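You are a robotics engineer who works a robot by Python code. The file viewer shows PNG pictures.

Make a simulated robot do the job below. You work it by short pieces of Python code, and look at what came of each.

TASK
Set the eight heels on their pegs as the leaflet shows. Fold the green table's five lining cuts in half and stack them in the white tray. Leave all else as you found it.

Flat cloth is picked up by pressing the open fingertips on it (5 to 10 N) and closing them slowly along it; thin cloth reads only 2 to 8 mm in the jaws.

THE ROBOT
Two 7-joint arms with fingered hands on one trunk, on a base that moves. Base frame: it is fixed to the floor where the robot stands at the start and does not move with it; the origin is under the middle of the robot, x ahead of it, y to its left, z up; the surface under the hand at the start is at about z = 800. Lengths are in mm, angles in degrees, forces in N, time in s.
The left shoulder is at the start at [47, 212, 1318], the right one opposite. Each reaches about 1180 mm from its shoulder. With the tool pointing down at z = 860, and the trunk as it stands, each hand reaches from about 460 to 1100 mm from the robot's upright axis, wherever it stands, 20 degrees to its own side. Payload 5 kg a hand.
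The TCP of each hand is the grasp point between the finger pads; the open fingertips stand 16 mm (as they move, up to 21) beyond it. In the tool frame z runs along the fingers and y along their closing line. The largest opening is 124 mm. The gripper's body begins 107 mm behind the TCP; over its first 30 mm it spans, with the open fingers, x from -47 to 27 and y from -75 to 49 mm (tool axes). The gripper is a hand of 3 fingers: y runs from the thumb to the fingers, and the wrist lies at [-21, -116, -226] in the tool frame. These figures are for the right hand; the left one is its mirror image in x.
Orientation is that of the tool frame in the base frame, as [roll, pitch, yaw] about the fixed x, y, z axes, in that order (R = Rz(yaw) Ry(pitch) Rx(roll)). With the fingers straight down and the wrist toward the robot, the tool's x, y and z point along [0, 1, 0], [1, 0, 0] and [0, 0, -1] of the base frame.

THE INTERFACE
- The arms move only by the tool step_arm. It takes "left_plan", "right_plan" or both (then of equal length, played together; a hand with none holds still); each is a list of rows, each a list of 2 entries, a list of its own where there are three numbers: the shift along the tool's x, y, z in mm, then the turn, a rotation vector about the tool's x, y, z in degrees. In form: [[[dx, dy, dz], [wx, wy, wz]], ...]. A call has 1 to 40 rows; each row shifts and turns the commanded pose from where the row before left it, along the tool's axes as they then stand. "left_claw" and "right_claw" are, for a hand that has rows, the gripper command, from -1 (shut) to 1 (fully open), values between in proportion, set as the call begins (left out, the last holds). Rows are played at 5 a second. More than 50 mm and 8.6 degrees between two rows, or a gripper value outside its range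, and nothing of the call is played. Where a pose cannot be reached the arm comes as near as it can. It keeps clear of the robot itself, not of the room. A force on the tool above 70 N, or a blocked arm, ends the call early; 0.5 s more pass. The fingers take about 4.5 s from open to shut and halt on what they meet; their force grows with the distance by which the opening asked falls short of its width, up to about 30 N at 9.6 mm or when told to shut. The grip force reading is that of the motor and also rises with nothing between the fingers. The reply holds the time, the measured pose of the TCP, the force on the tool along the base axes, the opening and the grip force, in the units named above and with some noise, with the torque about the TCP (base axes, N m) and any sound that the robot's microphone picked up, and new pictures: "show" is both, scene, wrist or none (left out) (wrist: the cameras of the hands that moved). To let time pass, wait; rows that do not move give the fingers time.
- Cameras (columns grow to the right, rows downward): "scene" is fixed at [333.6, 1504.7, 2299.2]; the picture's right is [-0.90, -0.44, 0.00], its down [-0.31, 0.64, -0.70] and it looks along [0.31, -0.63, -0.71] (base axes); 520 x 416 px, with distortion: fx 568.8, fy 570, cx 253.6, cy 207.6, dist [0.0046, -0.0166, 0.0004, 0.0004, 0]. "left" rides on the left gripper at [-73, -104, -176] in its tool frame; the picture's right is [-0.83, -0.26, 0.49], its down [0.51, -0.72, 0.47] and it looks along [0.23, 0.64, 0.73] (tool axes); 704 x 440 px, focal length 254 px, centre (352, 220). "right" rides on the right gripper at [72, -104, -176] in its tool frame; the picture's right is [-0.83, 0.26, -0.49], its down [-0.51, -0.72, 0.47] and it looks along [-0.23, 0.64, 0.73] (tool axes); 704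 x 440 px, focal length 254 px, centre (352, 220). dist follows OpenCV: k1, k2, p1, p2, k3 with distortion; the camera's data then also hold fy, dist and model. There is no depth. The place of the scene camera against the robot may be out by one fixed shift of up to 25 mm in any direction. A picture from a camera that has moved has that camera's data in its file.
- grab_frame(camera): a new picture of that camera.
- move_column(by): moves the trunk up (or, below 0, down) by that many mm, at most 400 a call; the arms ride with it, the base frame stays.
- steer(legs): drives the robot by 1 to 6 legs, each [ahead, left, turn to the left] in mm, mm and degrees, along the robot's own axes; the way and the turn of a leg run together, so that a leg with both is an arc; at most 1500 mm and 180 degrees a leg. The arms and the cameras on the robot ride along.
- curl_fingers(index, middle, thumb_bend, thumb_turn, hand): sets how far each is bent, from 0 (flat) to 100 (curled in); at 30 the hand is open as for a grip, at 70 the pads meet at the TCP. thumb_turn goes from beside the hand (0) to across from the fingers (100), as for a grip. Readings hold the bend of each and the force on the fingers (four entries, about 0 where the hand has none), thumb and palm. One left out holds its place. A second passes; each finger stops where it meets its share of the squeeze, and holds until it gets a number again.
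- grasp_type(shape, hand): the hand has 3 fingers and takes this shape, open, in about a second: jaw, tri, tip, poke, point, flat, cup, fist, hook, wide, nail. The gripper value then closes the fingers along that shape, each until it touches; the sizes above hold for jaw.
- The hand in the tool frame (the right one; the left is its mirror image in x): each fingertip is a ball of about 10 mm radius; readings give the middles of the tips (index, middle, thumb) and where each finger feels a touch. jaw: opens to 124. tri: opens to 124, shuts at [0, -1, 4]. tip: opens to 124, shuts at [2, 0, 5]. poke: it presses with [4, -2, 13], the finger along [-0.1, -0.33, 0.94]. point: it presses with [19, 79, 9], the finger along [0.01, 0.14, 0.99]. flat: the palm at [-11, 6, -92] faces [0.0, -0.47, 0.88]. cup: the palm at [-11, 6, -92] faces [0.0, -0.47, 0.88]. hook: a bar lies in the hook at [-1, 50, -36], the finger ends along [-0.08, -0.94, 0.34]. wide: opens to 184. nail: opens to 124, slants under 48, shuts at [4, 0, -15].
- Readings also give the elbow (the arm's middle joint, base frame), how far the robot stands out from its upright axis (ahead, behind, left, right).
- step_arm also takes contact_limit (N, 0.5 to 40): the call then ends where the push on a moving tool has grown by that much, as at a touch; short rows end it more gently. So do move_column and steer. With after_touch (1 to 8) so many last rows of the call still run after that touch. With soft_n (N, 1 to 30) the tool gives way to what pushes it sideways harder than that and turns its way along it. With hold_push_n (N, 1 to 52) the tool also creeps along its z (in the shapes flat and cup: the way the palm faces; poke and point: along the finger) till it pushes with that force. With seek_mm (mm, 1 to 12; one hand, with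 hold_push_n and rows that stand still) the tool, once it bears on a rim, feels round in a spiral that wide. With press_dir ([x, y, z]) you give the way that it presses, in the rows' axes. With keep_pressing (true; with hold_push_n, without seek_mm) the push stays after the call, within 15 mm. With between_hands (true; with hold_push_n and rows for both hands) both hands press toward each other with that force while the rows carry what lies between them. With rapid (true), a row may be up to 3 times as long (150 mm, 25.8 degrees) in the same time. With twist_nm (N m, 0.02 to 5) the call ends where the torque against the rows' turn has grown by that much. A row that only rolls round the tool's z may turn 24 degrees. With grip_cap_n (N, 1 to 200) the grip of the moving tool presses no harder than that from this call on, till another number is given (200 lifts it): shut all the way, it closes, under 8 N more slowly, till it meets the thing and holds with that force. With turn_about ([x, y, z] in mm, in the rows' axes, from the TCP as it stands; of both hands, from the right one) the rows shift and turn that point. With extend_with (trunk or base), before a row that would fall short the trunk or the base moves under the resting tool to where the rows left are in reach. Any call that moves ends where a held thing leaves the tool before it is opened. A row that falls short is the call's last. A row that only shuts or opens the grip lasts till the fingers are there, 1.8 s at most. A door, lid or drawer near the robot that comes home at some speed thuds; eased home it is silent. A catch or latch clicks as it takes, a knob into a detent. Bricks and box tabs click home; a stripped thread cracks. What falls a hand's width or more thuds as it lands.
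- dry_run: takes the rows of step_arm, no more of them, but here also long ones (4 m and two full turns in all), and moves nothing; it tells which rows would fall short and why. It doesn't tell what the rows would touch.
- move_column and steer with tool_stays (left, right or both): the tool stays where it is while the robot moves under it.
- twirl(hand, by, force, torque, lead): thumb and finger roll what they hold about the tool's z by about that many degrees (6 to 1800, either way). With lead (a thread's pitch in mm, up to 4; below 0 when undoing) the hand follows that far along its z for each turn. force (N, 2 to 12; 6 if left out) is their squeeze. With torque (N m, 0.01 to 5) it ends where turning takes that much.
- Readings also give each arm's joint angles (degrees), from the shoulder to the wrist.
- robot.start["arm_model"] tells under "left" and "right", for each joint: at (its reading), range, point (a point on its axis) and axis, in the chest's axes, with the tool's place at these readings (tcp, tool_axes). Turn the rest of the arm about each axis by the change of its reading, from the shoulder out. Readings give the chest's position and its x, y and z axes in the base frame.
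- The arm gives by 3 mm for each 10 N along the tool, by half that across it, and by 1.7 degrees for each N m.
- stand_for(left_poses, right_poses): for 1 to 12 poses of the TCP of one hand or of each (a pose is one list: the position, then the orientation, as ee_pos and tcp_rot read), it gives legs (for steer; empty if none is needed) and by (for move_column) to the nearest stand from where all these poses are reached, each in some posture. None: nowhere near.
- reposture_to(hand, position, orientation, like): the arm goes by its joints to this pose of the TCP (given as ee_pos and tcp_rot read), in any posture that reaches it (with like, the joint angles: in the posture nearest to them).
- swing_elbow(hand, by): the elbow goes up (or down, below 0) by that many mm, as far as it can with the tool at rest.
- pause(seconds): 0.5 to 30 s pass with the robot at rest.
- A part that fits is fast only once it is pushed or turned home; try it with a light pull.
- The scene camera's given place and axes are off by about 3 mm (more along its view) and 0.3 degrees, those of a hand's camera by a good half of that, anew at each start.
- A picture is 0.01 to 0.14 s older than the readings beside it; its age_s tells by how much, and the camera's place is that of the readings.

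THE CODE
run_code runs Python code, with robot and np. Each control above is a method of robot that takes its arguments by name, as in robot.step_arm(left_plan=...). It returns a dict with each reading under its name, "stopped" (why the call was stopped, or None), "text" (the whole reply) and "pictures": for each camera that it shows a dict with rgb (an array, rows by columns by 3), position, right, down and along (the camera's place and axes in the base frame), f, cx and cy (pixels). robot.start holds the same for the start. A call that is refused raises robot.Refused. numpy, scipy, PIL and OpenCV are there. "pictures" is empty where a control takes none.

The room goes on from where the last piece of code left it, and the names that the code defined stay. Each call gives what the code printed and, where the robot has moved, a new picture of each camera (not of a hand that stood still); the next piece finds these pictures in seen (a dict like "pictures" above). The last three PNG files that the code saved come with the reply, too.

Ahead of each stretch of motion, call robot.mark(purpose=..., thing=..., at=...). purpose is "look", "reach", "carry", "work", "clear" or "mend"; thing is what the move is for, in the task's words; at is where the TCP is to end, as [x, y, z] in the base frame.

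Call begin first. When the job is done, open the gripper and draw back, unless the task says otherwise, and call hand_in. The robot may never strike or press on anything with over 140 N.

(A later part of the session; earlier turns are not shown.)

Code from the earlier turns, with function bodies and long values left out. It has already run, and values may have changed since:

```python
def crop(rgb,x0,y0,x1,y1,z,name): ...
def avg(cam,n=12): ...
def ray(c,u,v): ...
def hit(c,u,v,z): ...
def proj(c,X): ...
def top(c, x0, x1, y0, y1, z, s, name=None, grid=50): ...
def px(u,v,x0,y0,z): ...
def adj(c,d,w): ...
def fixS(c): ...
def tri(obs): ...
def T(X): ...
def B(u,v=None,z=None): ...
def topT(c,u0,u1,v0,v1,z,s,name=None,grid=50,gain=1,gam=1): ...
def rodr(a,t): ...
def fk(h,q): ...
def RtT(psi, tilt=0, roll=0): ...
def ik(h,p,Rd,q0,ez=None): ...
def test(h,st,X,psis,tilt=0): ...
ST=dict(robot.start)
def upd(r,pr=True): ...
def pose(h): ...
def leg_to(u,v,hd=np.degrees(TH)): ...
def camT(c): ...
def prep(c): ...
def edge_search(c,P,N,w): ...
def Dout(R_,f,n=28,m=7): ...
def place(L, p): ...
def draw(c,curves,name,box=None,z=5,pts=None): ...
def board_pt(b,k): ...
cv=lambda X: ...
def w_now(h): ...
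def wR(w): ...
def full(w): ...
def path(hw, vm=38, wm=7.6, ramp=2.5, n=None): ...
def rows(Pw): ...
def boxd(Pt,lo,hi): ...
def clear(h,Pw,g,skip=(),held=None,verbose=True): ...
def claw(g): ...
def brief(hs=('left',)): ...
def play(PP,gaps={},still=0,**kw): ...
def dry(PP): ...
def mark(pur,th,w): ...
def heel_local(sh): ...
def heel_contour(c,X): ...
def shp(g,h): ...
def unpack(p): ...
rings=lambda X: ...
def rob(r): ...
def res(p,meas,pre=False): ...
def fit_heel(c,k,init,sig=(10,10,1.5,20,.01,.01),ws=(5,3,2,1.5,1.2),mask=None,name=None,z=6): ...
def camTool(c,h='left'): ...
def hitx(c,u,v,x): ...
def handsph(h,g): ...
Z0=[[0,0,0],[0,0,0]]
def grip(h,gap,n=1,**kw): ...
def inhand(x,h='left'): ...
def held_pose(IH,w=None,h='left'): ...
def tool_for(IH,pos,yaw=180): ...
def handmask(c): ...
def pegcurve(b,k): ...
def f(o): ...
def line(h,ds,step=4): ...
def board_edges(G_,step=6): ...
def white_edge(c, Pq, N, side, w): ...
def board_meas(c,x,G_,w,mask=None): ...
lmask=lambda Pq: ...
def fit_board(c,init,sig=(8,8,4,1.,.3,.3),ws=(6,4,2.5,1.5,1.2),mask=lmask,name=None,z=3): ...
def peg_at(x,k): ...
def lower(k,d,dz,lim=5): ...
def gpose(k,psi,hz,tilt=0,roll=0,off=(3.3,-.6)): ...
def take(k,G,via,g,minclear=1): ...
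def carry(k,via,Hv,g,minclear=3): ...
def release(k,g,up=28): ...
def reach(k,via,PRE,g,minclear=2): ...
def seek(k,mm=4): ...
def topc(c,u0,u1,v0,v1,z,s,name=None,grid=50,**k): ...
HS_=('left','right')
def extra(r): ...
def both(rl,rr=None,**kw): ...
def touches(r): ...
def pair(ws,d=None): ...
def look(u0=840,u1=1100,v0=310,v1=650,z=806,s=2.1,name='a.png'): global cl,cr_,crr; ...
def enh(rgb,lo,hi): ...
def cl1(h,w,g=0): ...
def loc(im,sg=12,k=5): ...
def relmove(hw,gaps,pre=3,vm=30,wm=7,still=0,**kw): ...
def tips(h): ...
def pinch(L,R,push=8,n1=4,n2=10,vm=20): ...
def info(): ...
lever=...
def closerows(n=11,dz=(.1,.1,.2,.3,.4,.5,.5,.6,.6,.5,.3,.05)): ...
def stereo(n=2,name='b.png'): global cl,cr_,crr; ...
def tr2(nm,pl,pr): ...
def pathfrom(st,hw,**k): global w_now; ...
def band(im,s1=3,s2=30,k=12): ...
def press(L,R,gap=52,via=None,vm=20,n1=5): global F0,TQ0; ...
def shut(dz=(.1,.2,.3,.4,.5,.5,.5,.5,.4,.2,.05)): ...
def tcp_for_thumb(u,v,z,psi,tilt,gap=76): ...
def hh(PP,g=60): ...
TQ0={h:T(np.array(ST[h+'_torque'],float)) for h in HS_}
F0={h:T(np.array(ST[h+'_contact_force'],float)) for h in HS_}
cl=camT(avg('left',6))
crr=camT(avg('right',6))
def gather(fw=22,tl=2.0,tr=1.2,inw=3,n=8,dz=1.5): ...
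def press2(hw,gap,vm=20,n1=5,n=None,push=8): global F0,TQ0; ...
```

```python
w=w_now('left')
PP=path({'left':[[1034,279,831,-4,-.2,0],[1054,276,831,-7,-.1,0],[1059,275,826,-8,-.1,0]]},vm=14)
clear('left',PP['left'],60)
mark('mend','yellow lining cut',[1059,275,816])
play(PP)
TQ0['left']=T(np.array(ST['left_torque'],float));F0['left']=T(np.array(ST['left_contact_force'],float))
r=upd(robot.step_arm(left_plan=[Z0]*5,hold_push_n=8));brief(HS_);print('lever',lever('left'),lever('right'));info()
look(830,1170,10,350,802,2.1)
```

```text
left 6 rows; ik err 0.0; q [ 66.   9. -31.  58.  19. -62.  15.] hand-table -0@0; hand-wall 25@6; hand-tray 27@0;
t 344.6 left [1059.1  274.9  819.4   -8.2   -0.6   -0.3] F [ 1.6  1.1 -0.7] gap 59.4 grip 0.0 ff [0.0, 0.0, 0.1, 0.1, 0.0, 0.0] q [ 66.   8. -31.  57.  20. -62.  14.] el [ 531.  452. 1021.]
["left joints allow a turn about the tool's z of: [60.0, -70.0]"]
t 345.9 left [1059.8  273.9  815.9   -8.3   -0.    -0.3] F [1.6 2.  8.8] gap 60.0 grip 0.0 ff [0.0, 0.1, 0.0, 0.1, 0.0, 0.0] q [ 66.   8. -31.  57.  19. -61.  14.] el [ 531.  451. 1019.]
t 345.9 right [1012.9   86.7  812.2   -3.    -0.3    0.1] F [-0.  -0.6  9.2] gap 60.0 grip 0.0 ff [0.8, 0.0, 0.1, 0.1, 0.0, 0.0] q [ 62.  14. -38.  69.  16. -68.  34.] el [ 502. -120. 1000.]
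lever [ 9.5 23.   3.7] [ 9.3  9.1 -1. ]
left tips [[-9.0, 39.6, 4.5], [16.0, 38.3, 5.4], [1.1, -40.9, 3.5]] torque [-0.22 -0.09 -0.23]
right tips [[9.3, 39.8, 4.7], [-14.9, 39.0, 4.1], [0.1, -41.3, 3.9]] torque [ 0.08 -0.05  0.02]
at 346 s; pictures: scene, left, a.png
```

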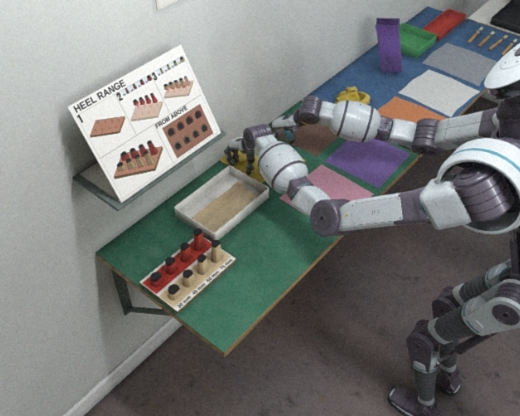

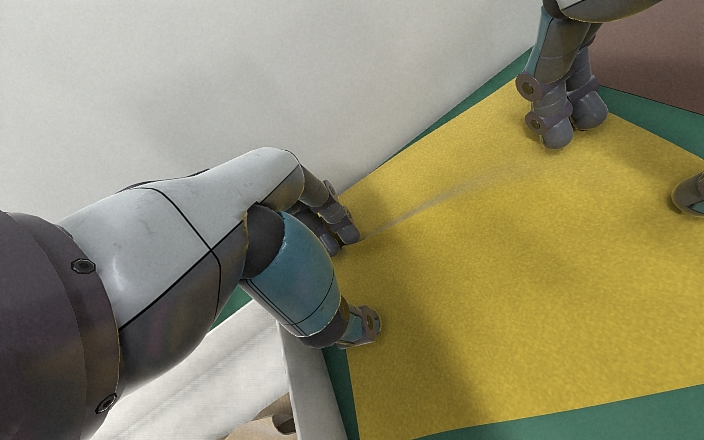

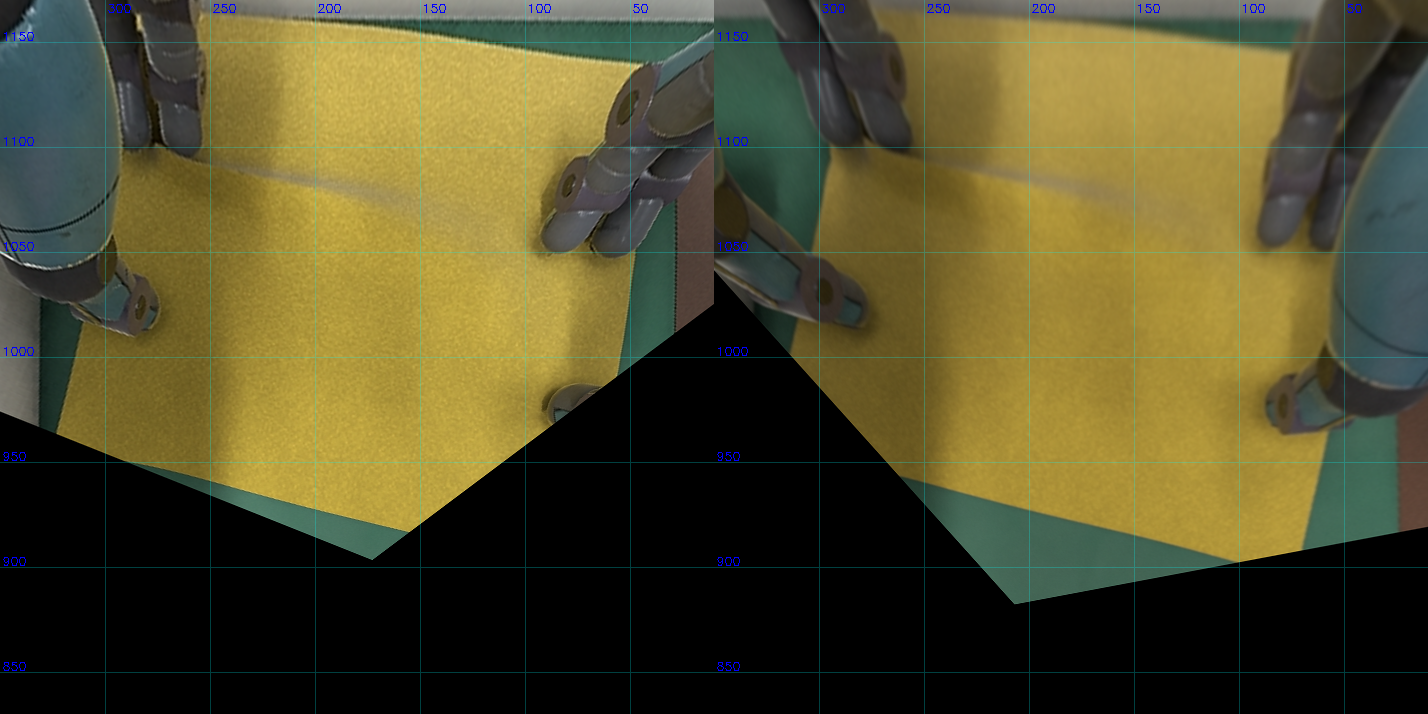

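```python
def gather(fw=-28,tl=1.2,tr=.8,inw=3,n=11,dz=3,push=9):
    PP={}
    for h,t,s in(('left',tl,-1),('right',tr,1)):
        w=w_now(h);c,sn=np.cos(np.radians(w[3])),np.sin(np.radians(w[3]))
        d=np.array([fw*c-s*inw*sn,fw*sn+s*inw*c,-dz,0,0,0])
        PP[h]=np.array([w+d*i/n+np.array([0,0,0,0,t,0])*min(1,.5*min(1,i/2)+.5*i/n) for i in range(n+1)])
    a={h:rows(P)+[[[0,0,.02],[0,0,0]]]*1 for h,P in PP.items()}
    both(a['left'],a['right'],left_claw=-1,right_claw=-1,hold_push_n=push,grip_cap_n=22);info();print('lever',lever('left'),lever('right'))
mark('work','yellow lining cut',[1032,275,815])
gather()
look(830,1170,10,350,802,2.1)
crop(enh(cl['rgb'],20,230),480,80,704,240,6,'b.png');crop(enh(crr['rgb'],20,210),40,70,240,210,6,'c.png')
```

```text
t 348.9 left [1033.2  275.9  816.2   -8.6    0.9    0. ] F [2.6 2.4 9. ] gap 29.0 grip 0.1 ff [0.0, 0.0, 0.0, 0.0, 2.1, 0.1] q [ 62.  10. -31.  65.  18. -63.  16.] el [507. 469. 996.]
t 348.9 right [986.2  91.4 812.8  -2.9   0.3  -0.1] F [-1.2 -2.3  9.4] gap 29.9 grip 0.0 ff [0.0, 0.0, 0.1, 0.0, 5.6, 0.0] q [ 59.  16. -38.  75.  14. -70.  36.] el [ 482. -131.  984.]
left tips [[-9.6, 35.3, 5.3], [16.4, 27.7, 5.6], [2.1, -16.0, 3.1]] torque [-0.13  0.13 -0.17]
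right tips [[9.4, 29.9, 4.7], [-16.0, 38.4, 4.6], [-1.7, -15.2, 3.4]] torque [0.04 0.24 0.08]
lever [ 9.7 -0.1 12.8] [  9.5 -21.7  -4.5]
at 349 s; pictures: scene, right, left, a.png, b.png, c.png
```

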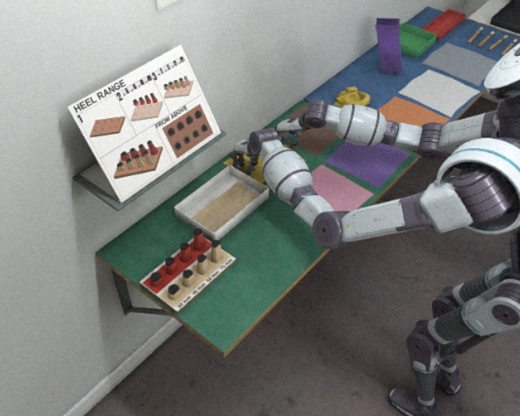

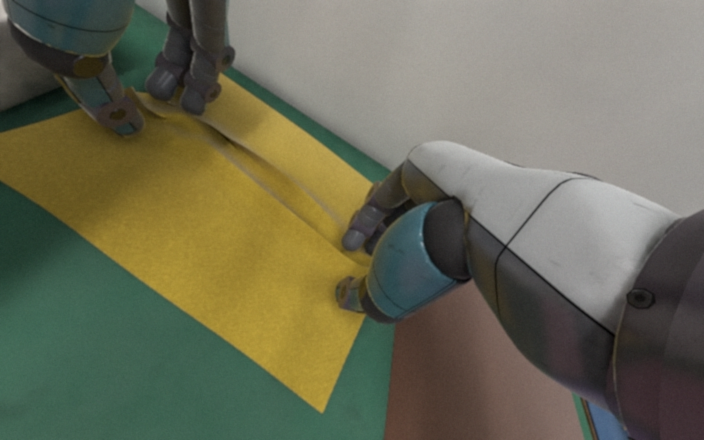

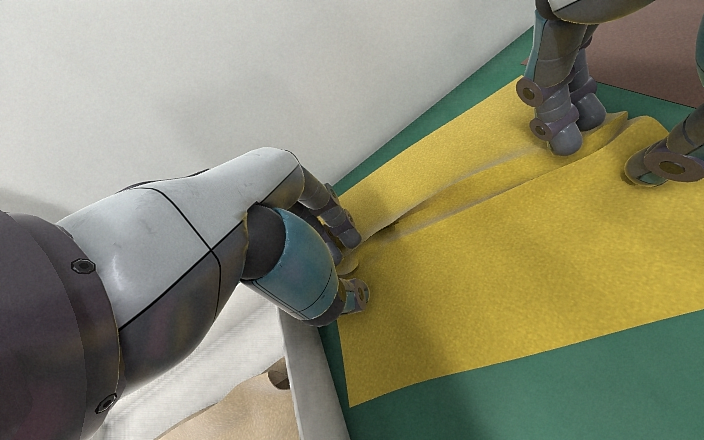

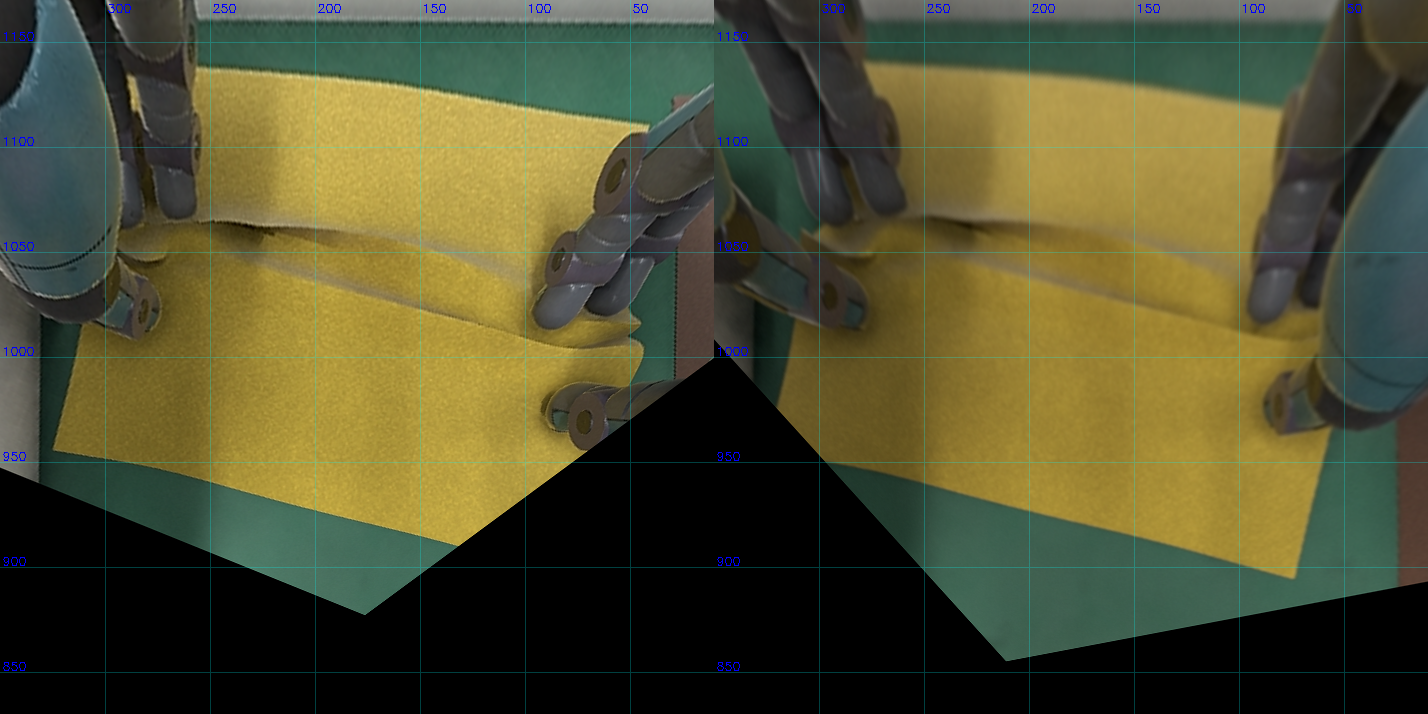

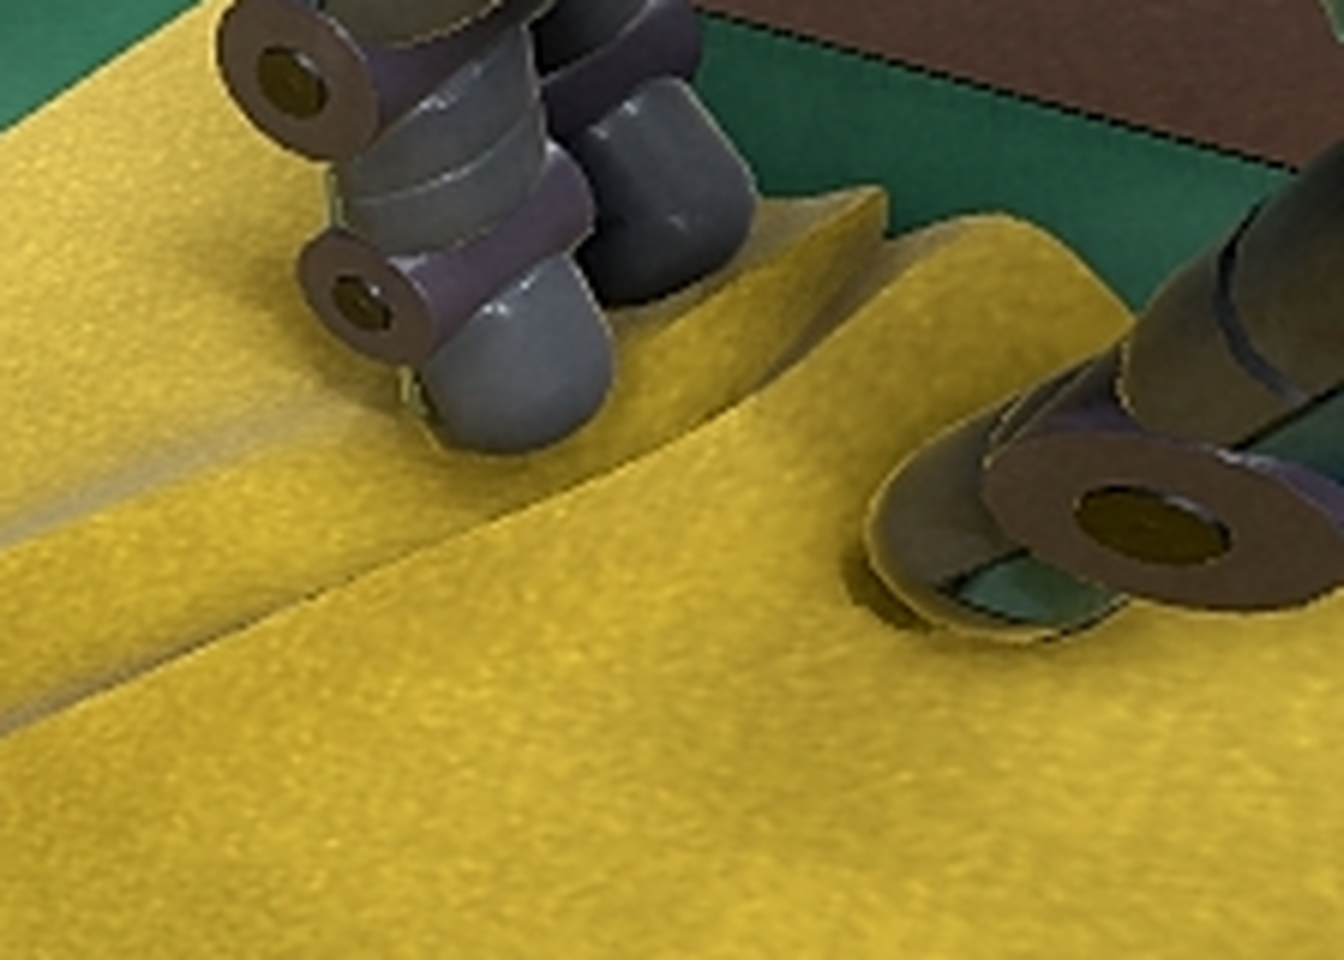

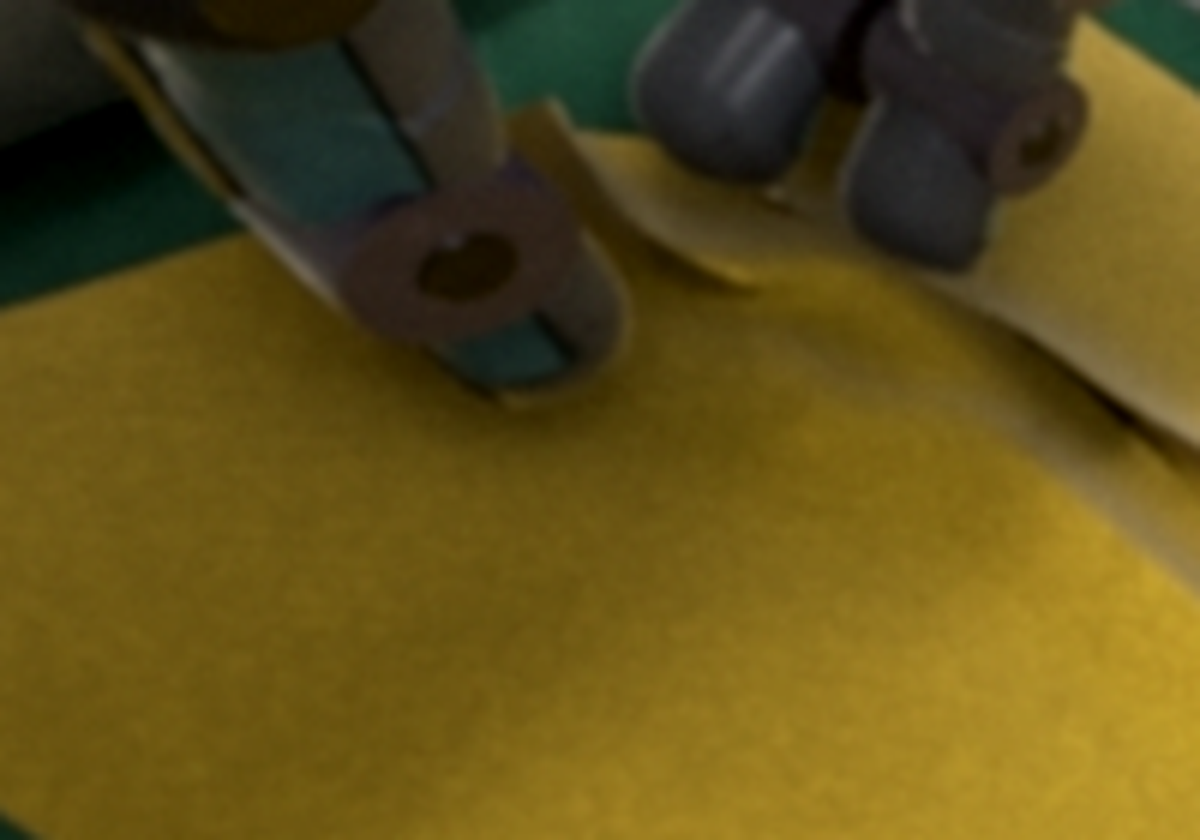

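```python
wl,wr=w_now('left'),w_now('right');n=12
A=np.array([wl+np.array([-4,-4,0,4,-.9,0])*i/n for i in range(n+1)]);Bq=np.array([wr+np.array([16,-3,0,0,-.6,0])*min(1,i/6)+np.array([0,0,-.002*i,0,0,0]) for i in range(n+1)])
mark('mend','yellow lining cut',A[-1])
r=play({'left':A,'right':Bq},gaps={'left':92,'right':62},still=1,hold_push_n=6);info()
look(830,1170,10,350,802,2.1)
```

```text
t 352.0 left [1028.8  271.3  815.8   -4.4   -0.    -0.2] F [2.8 2.5 6.4] gap 60.9 grip 0.5 ff [0.0, 0.1, 0.0, 0.1, 0.0, 0.1] q [ 61.  10. -30.  66.  15. -65.  20.] el [505. 461. 992.]
t 352.0 right [1003.9   89.2  812.1   -2.9   -0.2    0.1] F [4.3 1.1 7.9] gap 66.1 grip 0.2 ff [0.0, 0.0, 0.0, 0.0, 0.1, 0.1] q [ 61.  15. -38.  71.  15. -68.  34.] el [ 494. -123.  993.]
["left joints allow a turn about the tool's z of: [70.0, -50.0]", "right joints allow a turn about the tool's z of: [40.0, -90.0]"]
left tips [[-8.8, 35.2, 4.7], [14.6, 42.0, 4.3], [2.7, -42.3, 2.7]] torque [-0.18  0.09 -0.21]
right tips [[8.1, 43.6, 4.8], [-15.5, 41.6, 4.8], [-0.4, -44.2, 3.0]] torque [0.08 0.1  0.04]
at 352 s; pictures: scene, right, left, a.png
```

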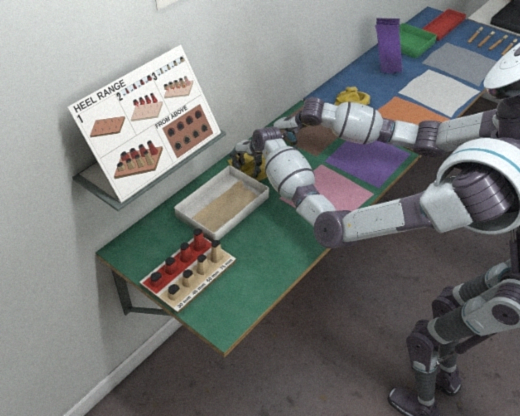

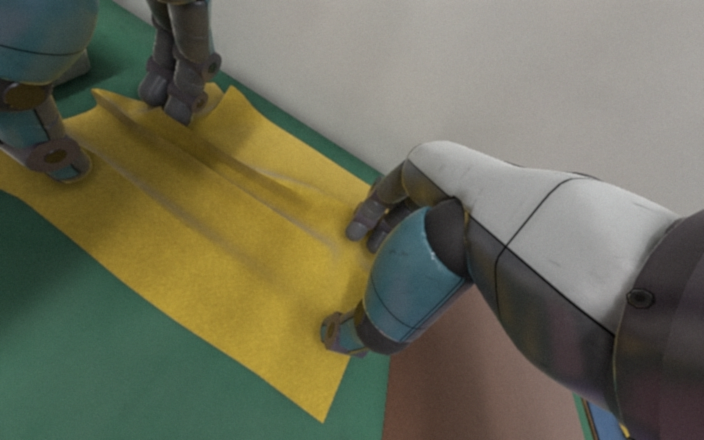

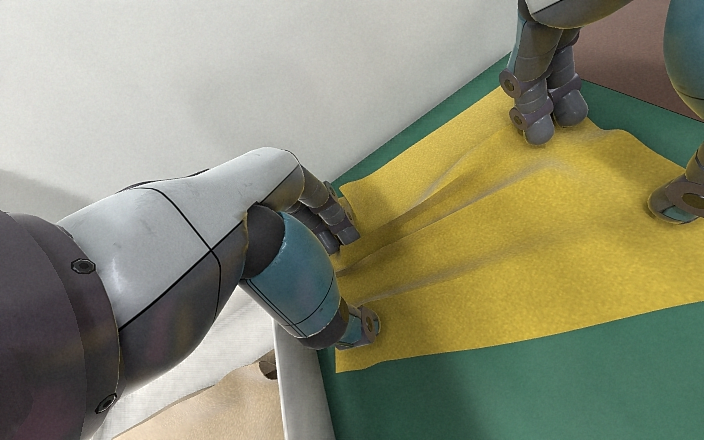

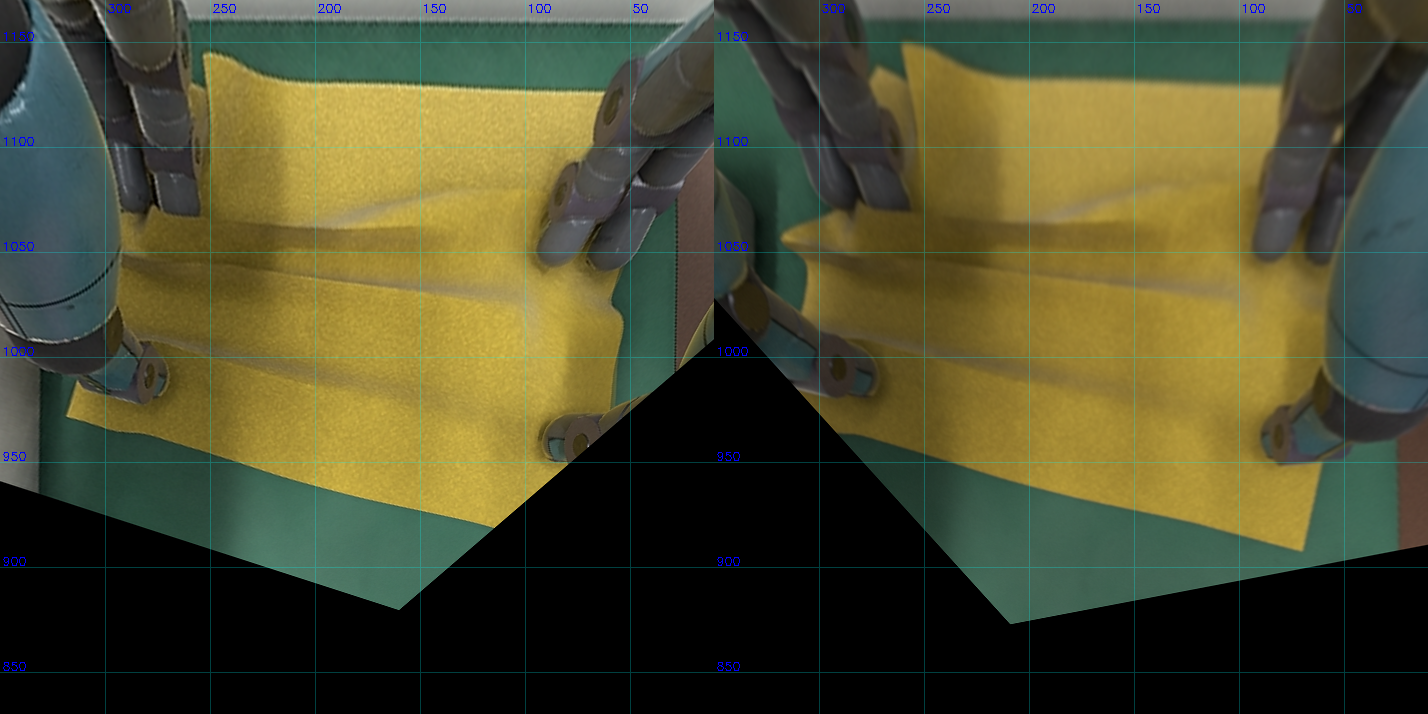

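```python
def thumbpath(h,du,dv,tilt,psi,n1=4,vm=12):
    w=w_now(h);tip=np.array(ST[h+'_fingertips'][2]);p=w[:3]+wR(w)@tip;out=[w]
    n2=10
    for i in range(1,n1+n2+1):
        a=min(1,i/n1);b=np.clip((i-n1+1.5)/(n2+1.5),0,1);b=b*b*(3-2*b)
        x=np.array([0,0,0,w[3]+(psi-w[3])*i/(n1+n2),w[4]+(tilt-w[4])*a,w[5]*(1-a)]);x[:3]=p+[du*b,dv*b,0]-wR(x)@tip;out.append(x)
    return np.array(out)
PP={'left':thumbpath('left',-102,0,19,-3),'right':thumbpath('right',-54,-3,19,-2)}
for h in PP: clear(h,PP[h],64)
print(hh(PP,64),PP['left'][-1].round(1),PP['right'][-1].round(1))
mark('mend','yellow lining cut',PP['left'][-1])
r=play(PP,gaps={'left':62,'right':64},hold_push_n=5);info()
look(830,1170,10,350,802,2.1)
```

```text
left 14 rows; ik err 0.0; q [ 41.  15. -29.  96.  -2. -58.  32.] hand-table -0@0; hand-tray 34@14;
right 14 rows; ik err 0.0; q [ 47.  21. -38.  92.  -3. -59.  45.] hand-table -4@0;
(np.float64(18.3), 6, (np.int64(36), np.int64(36)), 40) [923.7 272.4 829.4  -3.   19.   -0. ] [946.5  87.  826.5  -2.   19.    0. ]
t 355.8 left [927.8 271.7 826.3  -2.7  18.9  -0.3] F [12.1  0.4 16. ] gap 72.8 grip 0.1 ff [0.1, 0.0, 0.0, 0.0, 5.8, 0.0] q [ 41.  15. -28.  95.  -3. -58.  31.] el [368. 506. 900.]
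t 355.8 right [949.6  87.  825.8  -2.4  19.1   0.4] F [11.2  0.2 16.3] gap 71.6 grip 0.1 ff [0.0, 0.0, 0.1, 0.0, 2.2, 0.0] q [ 47.  20. -37.  92.  -4. -59.  45.] el [ 401. -169.  933.]
["left joints allow a turn about the tool's z of: [220.0, -50.0]", "right joints allow a turn about the tool's z of: [60.0, -220.0]"]
left tips [[-8.6, 40.6, 5.4], [15.5, 41.6, 4.7], [-1.2, -38.9, 0.7]] torque [-0.24  0.28 -0.13]
right tips [[8.0, 41.2, 5.4], [-16.0, 40.9, 4.6], [-0.1, -41.2, 3.8]] torque [ 0.11  0.29 -0.02]
at 357 s; pictures: scene, right, left, a.png
```

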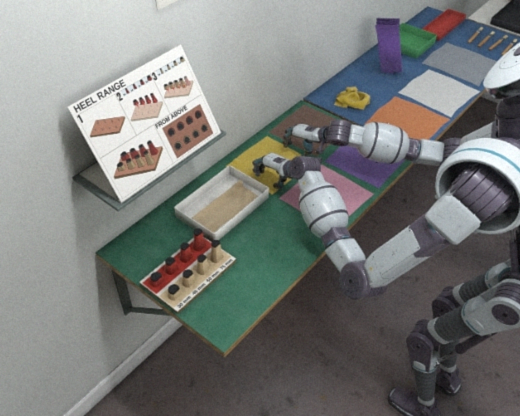

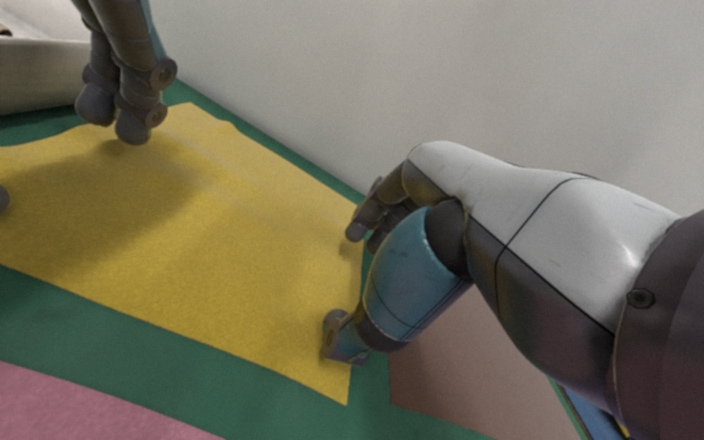

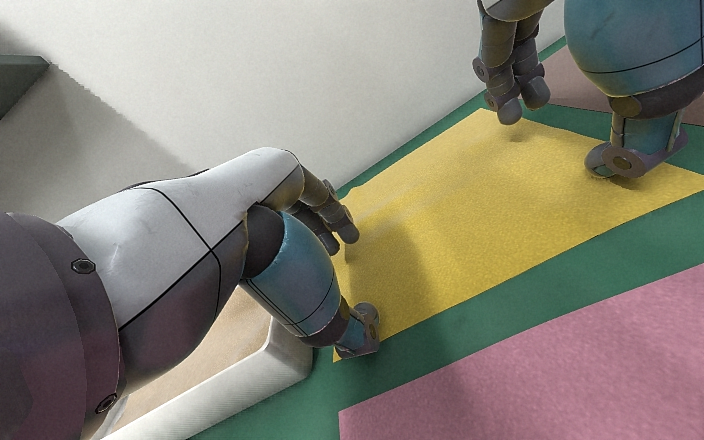

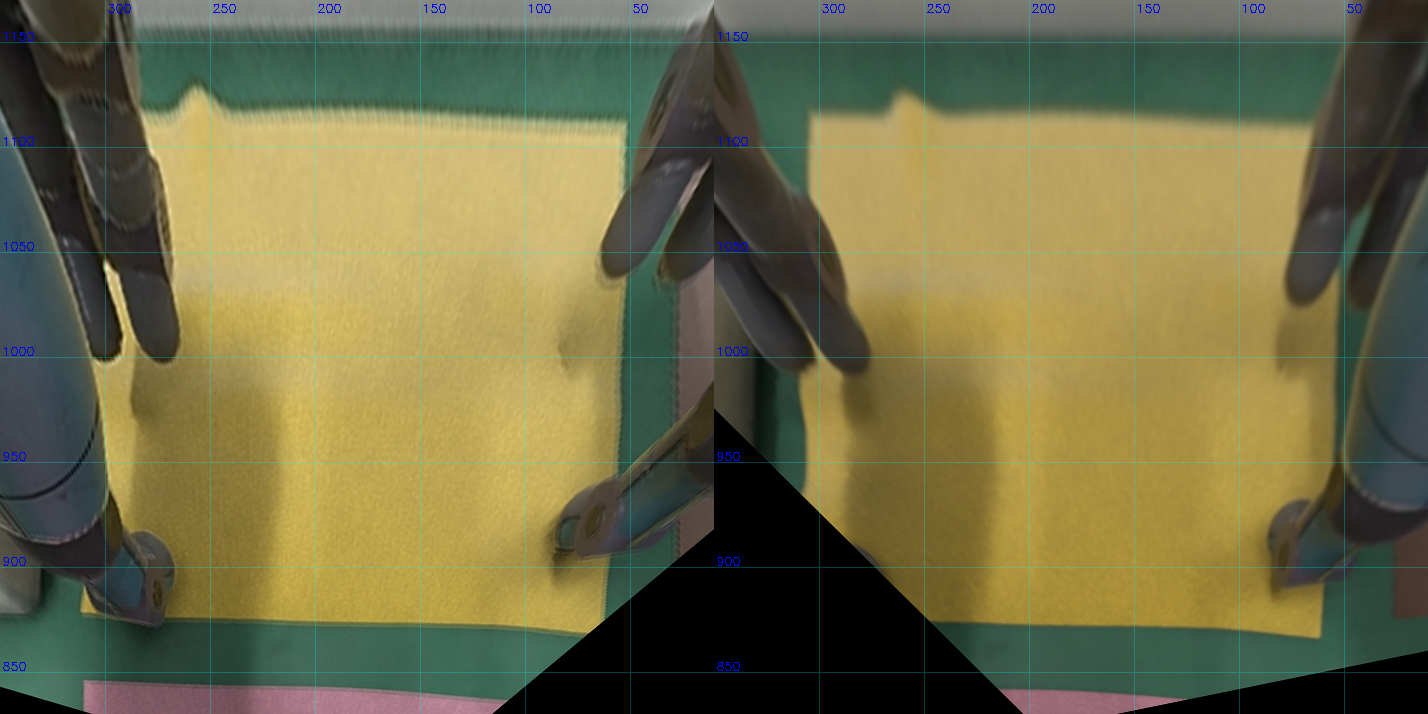

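```python
L=[[934,273,852,-3,15,0],[975,277,852,-2,4,0],[1000,279,846,-1.5,0,0]]
R=[[954,88,849,-2,15,0],[976,89,848.6,-2,4,0],[990,90.5,842.6,-1.5,-.4,0]]
PP=path({'left':L,'right':R},vm=20,wm=5)
PP={h:np.vstack([P[:1],P[:1]+[0,0,7,0,0,0],P[2:]]) for h,P in PP.items()}
for h in PP: clear(h,PP[h],60)
mark('reach','yellow lining cut',[996,279,816])
r=play(PP,gaps={'left':34,'right':34},still=1);info()
look(830,1170,10,350,802,2.1)
```

```text
left 8 rows; ik err 0.0; q [ 58.  10. -27.  75.  11. -73.  23.] hand-table -2@0; hand-tray 27@8;
right 8 rows; ik err 0.0; q [ 60.  16. -36.  77.  16. -73.  32.] hand-table -3@0;
t 360.4 left [996.6 278.9 836.3  -1.9   0.2   0.1] F [ 1.4  1.2 -1.8] gap 33.1 grip 0.0 ff [0.0, 0.0, 0.0, 0.0, 0.0, 0.0] q [ 58.  12. -31.  75.  13. -71.  26.] el [486. 485. 978.]
t 360.4 right [987.3  89.8 832.3  -1.4  -0.4  -0.5] F [ 0.3 -0.5  0. ] gap 35.1 grip 0.1 ff [0.1, 0.0, 0.0, 0.1, 0.1, 0.1] q [ 60.  16. -37.  77.  15. -72.  33.] el [ 486. -131.  987.]
["left joints allow a turn about the tool's z of: [100.0, -50.0]", "right joints allow a turn about the tool's z of: [50.0, -100.0]"]
left tips [[-9.1, 26.8, 4.9], [15.1, 27.1, 5.4], [-0.7, -27.3, 3.9]] torque [-0.23  0.1  -0.13]
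right tips [[8.6, 26.0, 4.7], [-16.0, 25.5, 5.6], [-0.4, -27.2, 3.0]] torque [0.09 0.08 0.05]
at 360 s; pictures: scene, right, left, a.png
```

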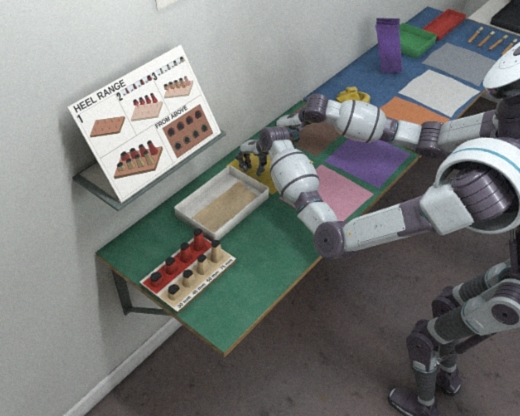

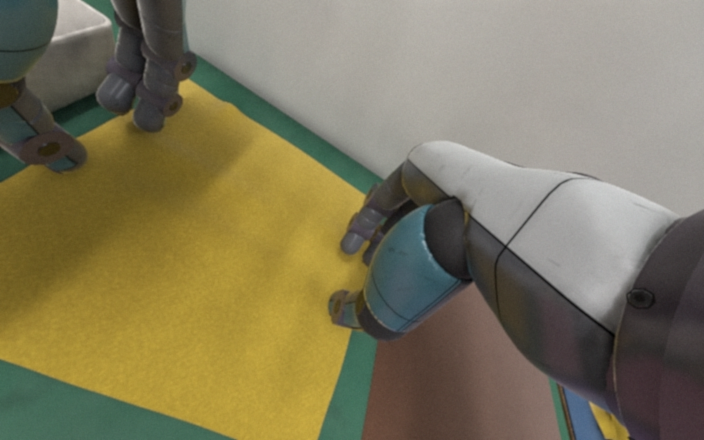

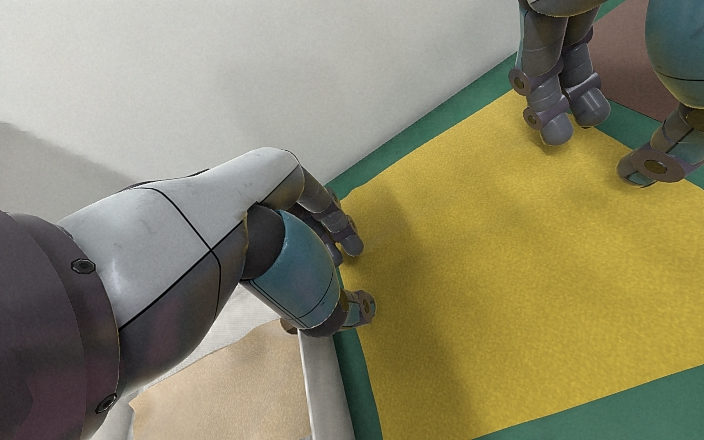

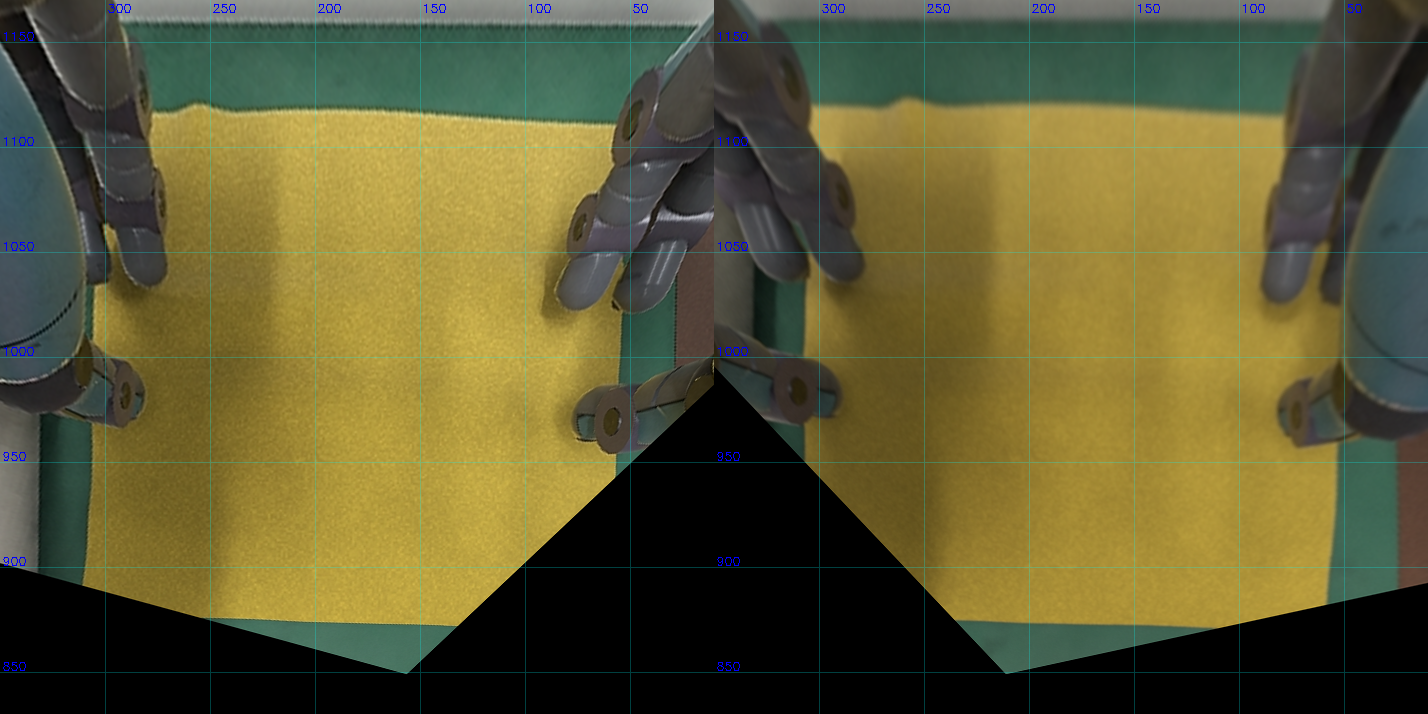

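```python
press2({'left':[[997,279,822.5,-1.5,-.2,0]],'right':[[988.2,90.5,819,-1.5,-.8,0]]},34,vm=14,n1=5)
```

```text
left 4 rows; ik err 0.0; q [ 58.  12. -31.  74.  13. -70.  26.] hand-table 6@4; hand-tray 26@4;
right 4 rows; ik err 0.0; q [ 59.  15. -37.  75.  15. -71.  33.] hand-table 3@4;
t 362.0 left [997.2 278.5 822.4  -1.4  -0.5   0.1] F [ 1.2  1.1 -1.6] gap 33.1 grip 0.0 ff [0.1, 0.0, 0.1, 0.1, 0.1, 0.0] q [ 58.  12. -31.  74.  13. -70.  26.] el [486. 481. 976.]
t 362.0 right [987.5  90.  818.4  -1.4  -0.7  -0.1] F [0.1 0.  0. ] gap 35.1 grip 0.0 ff [0.0, 0.1, 0.0, 0.0, 0.1, 0.1] q [ 59.  15. -37.  75.  15. -71.  32.] el [ 484. -129.  984.]
["left joints allow a turn about the tool's z of: [90.0, -50.0]", "right joints allow a turn about the tool's z of: [50.0, -100.0]"]
t 363.4 left [996.5 278.5 816.2  -1.3  -0.1  -0.1] F [ 2.7  1.8 10.5] gap 33.6 grip 0.1 ff [0.0, 0.0, 0.0, 0.1, 0.0, 0.0] q [ 58.  12. -31.  73.  13. -69.  26.] el [483. 480. 974.]
t 363.4 right [987.1  90.8 812.5  -1.4  -0.3   0. ] F [ 0.9 -1.6 11.1] gap 32.2 grip 0.0 ff [0.7, 0.0, 0.0, 0.0, 3.1, 0.1] q [ 59.  15. -37.  75.  15. -70.  32.] el [ 482. -127.  982.]
lever [12.1 -2.2 -4.8] [11.1 14.8 15. ]
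left tips [[-8.2, 27.0, 4.9], [15.1, 27.1, 5.4], [-0.7, -27.3, 3.9]] torque [-0.27  0.09 -0.08]
right tips [[8.6, 26.0, 4.7], [-15.5, 27.3, 5.0], [-0.2, -27.2, 4.4]] torque [ 0.16 -0.13  0.03]
at 364 s; pictures: scene, right, left
```

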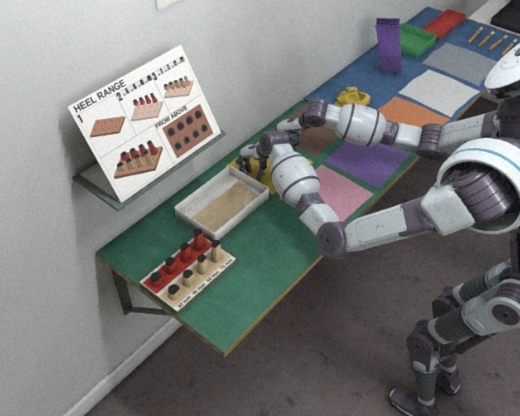

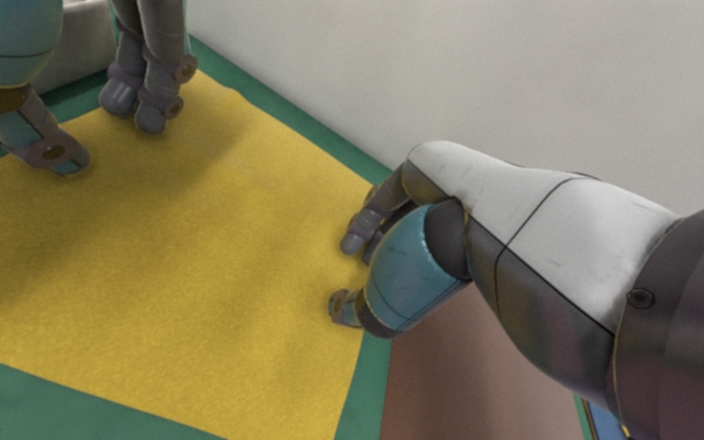

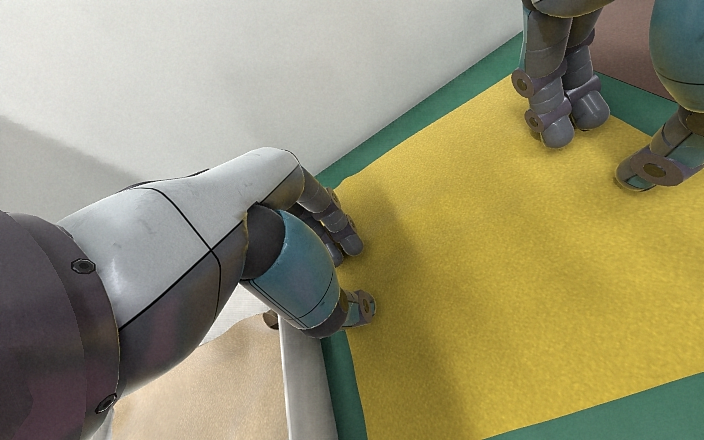

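```python
def trim(tl,tr,inw=2.5,push=8):
    a={}
    for h,t,s in(('left',tl,-1),('right',tr,1)):
        w=w_now(h);a[h]=rows(np.array([w,w+[0,s*inw,0,0,t,0]]))+[Z0]
    both(a['left'],a['right'],hold_push_n=push);print('lever',lever('left'),lever('right'))
mark('work','yellow lining cut',[997,276,815])
trim(.1,.55)
both([Z0]*2,left_claw=-1,right_claw=-1,hold_push_n=8,grip_cap_n=22);info();print('lever',lever('left'),lever('right'))
look(830,1170,10,350,802,2.1)
crop(enh(cl['rgb'],20,230),480,80,704,240,6,'b.png');crop(enh(crr['rgb'],20,210),40,70,240,210,6,'c.png')
```

```text
t 364.5 left [997.4 278.1 816.2  -1.2  -0.1   0.1] F [1.9 4.9 7.5] gap 34.2 grip 0.1 ff [0.1, 0.0, 0.0, 0.0, 0.0, 0.0] q [ 58.  12. -31.  73.  12. -69.  26.] el [484. 480. 974.]
t 364.5 right [987.4  91.8 812.   -1.4  -0.2   0. ] F [ 0.9 -3.2  7.6] gap 34.5 grip 0.0 ff [0.0, 0.0, 0.0, 0.0, 5.4, 0.0] q [ 59.  15. -37.  75.  15. -70.  33.] el [ 482. -126.  982.]
lever [ 9.1 -5.9  0.8] [  7.6 -12.2  10.5]
t 367.8 left [997.9 276.3 814.4  -1.2   0.3  -0.1] F [ 6.2  1.9 10. ] gap 3.2 grip 22.1 ff [0.1, 0.0, 0.0, 0.0, 0.1, 0.1] q [ 58.  12. -31.  73.  12. -69.  26.] el [482. 478. 973.]
t 367.8 right [986.   94.4 812.8  -1.3  -0.3   0.2] F [-0.9  0.7  9.4] gap 0.0 grip 22.3 ff [0.1, 0.0, 0.0, 0.0, 0.1, 0.0] q [ 59.  15. -37.  75.  15. -70.  33.] el [ 482. -126.  981.]
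left tips [[-8.2, 12.8, 3.3], [15.1, -3.6, 2.3], [-2.5, -1.1, -1.3]] torque [-0.34 -0.1  -0.1 ]
right tips [[10.6, -0.8, 3.7], [-16.1, 0.1, 4.8], [-2.7, -7.8, 3.5]] torque [0.14 0.22 0.06]
lever [ 11.6  13.5 -10.8] [  9.4 -20.5  15.6]
at 368 s; pictures: scene, right, left, a.png, b.png, c.png
```

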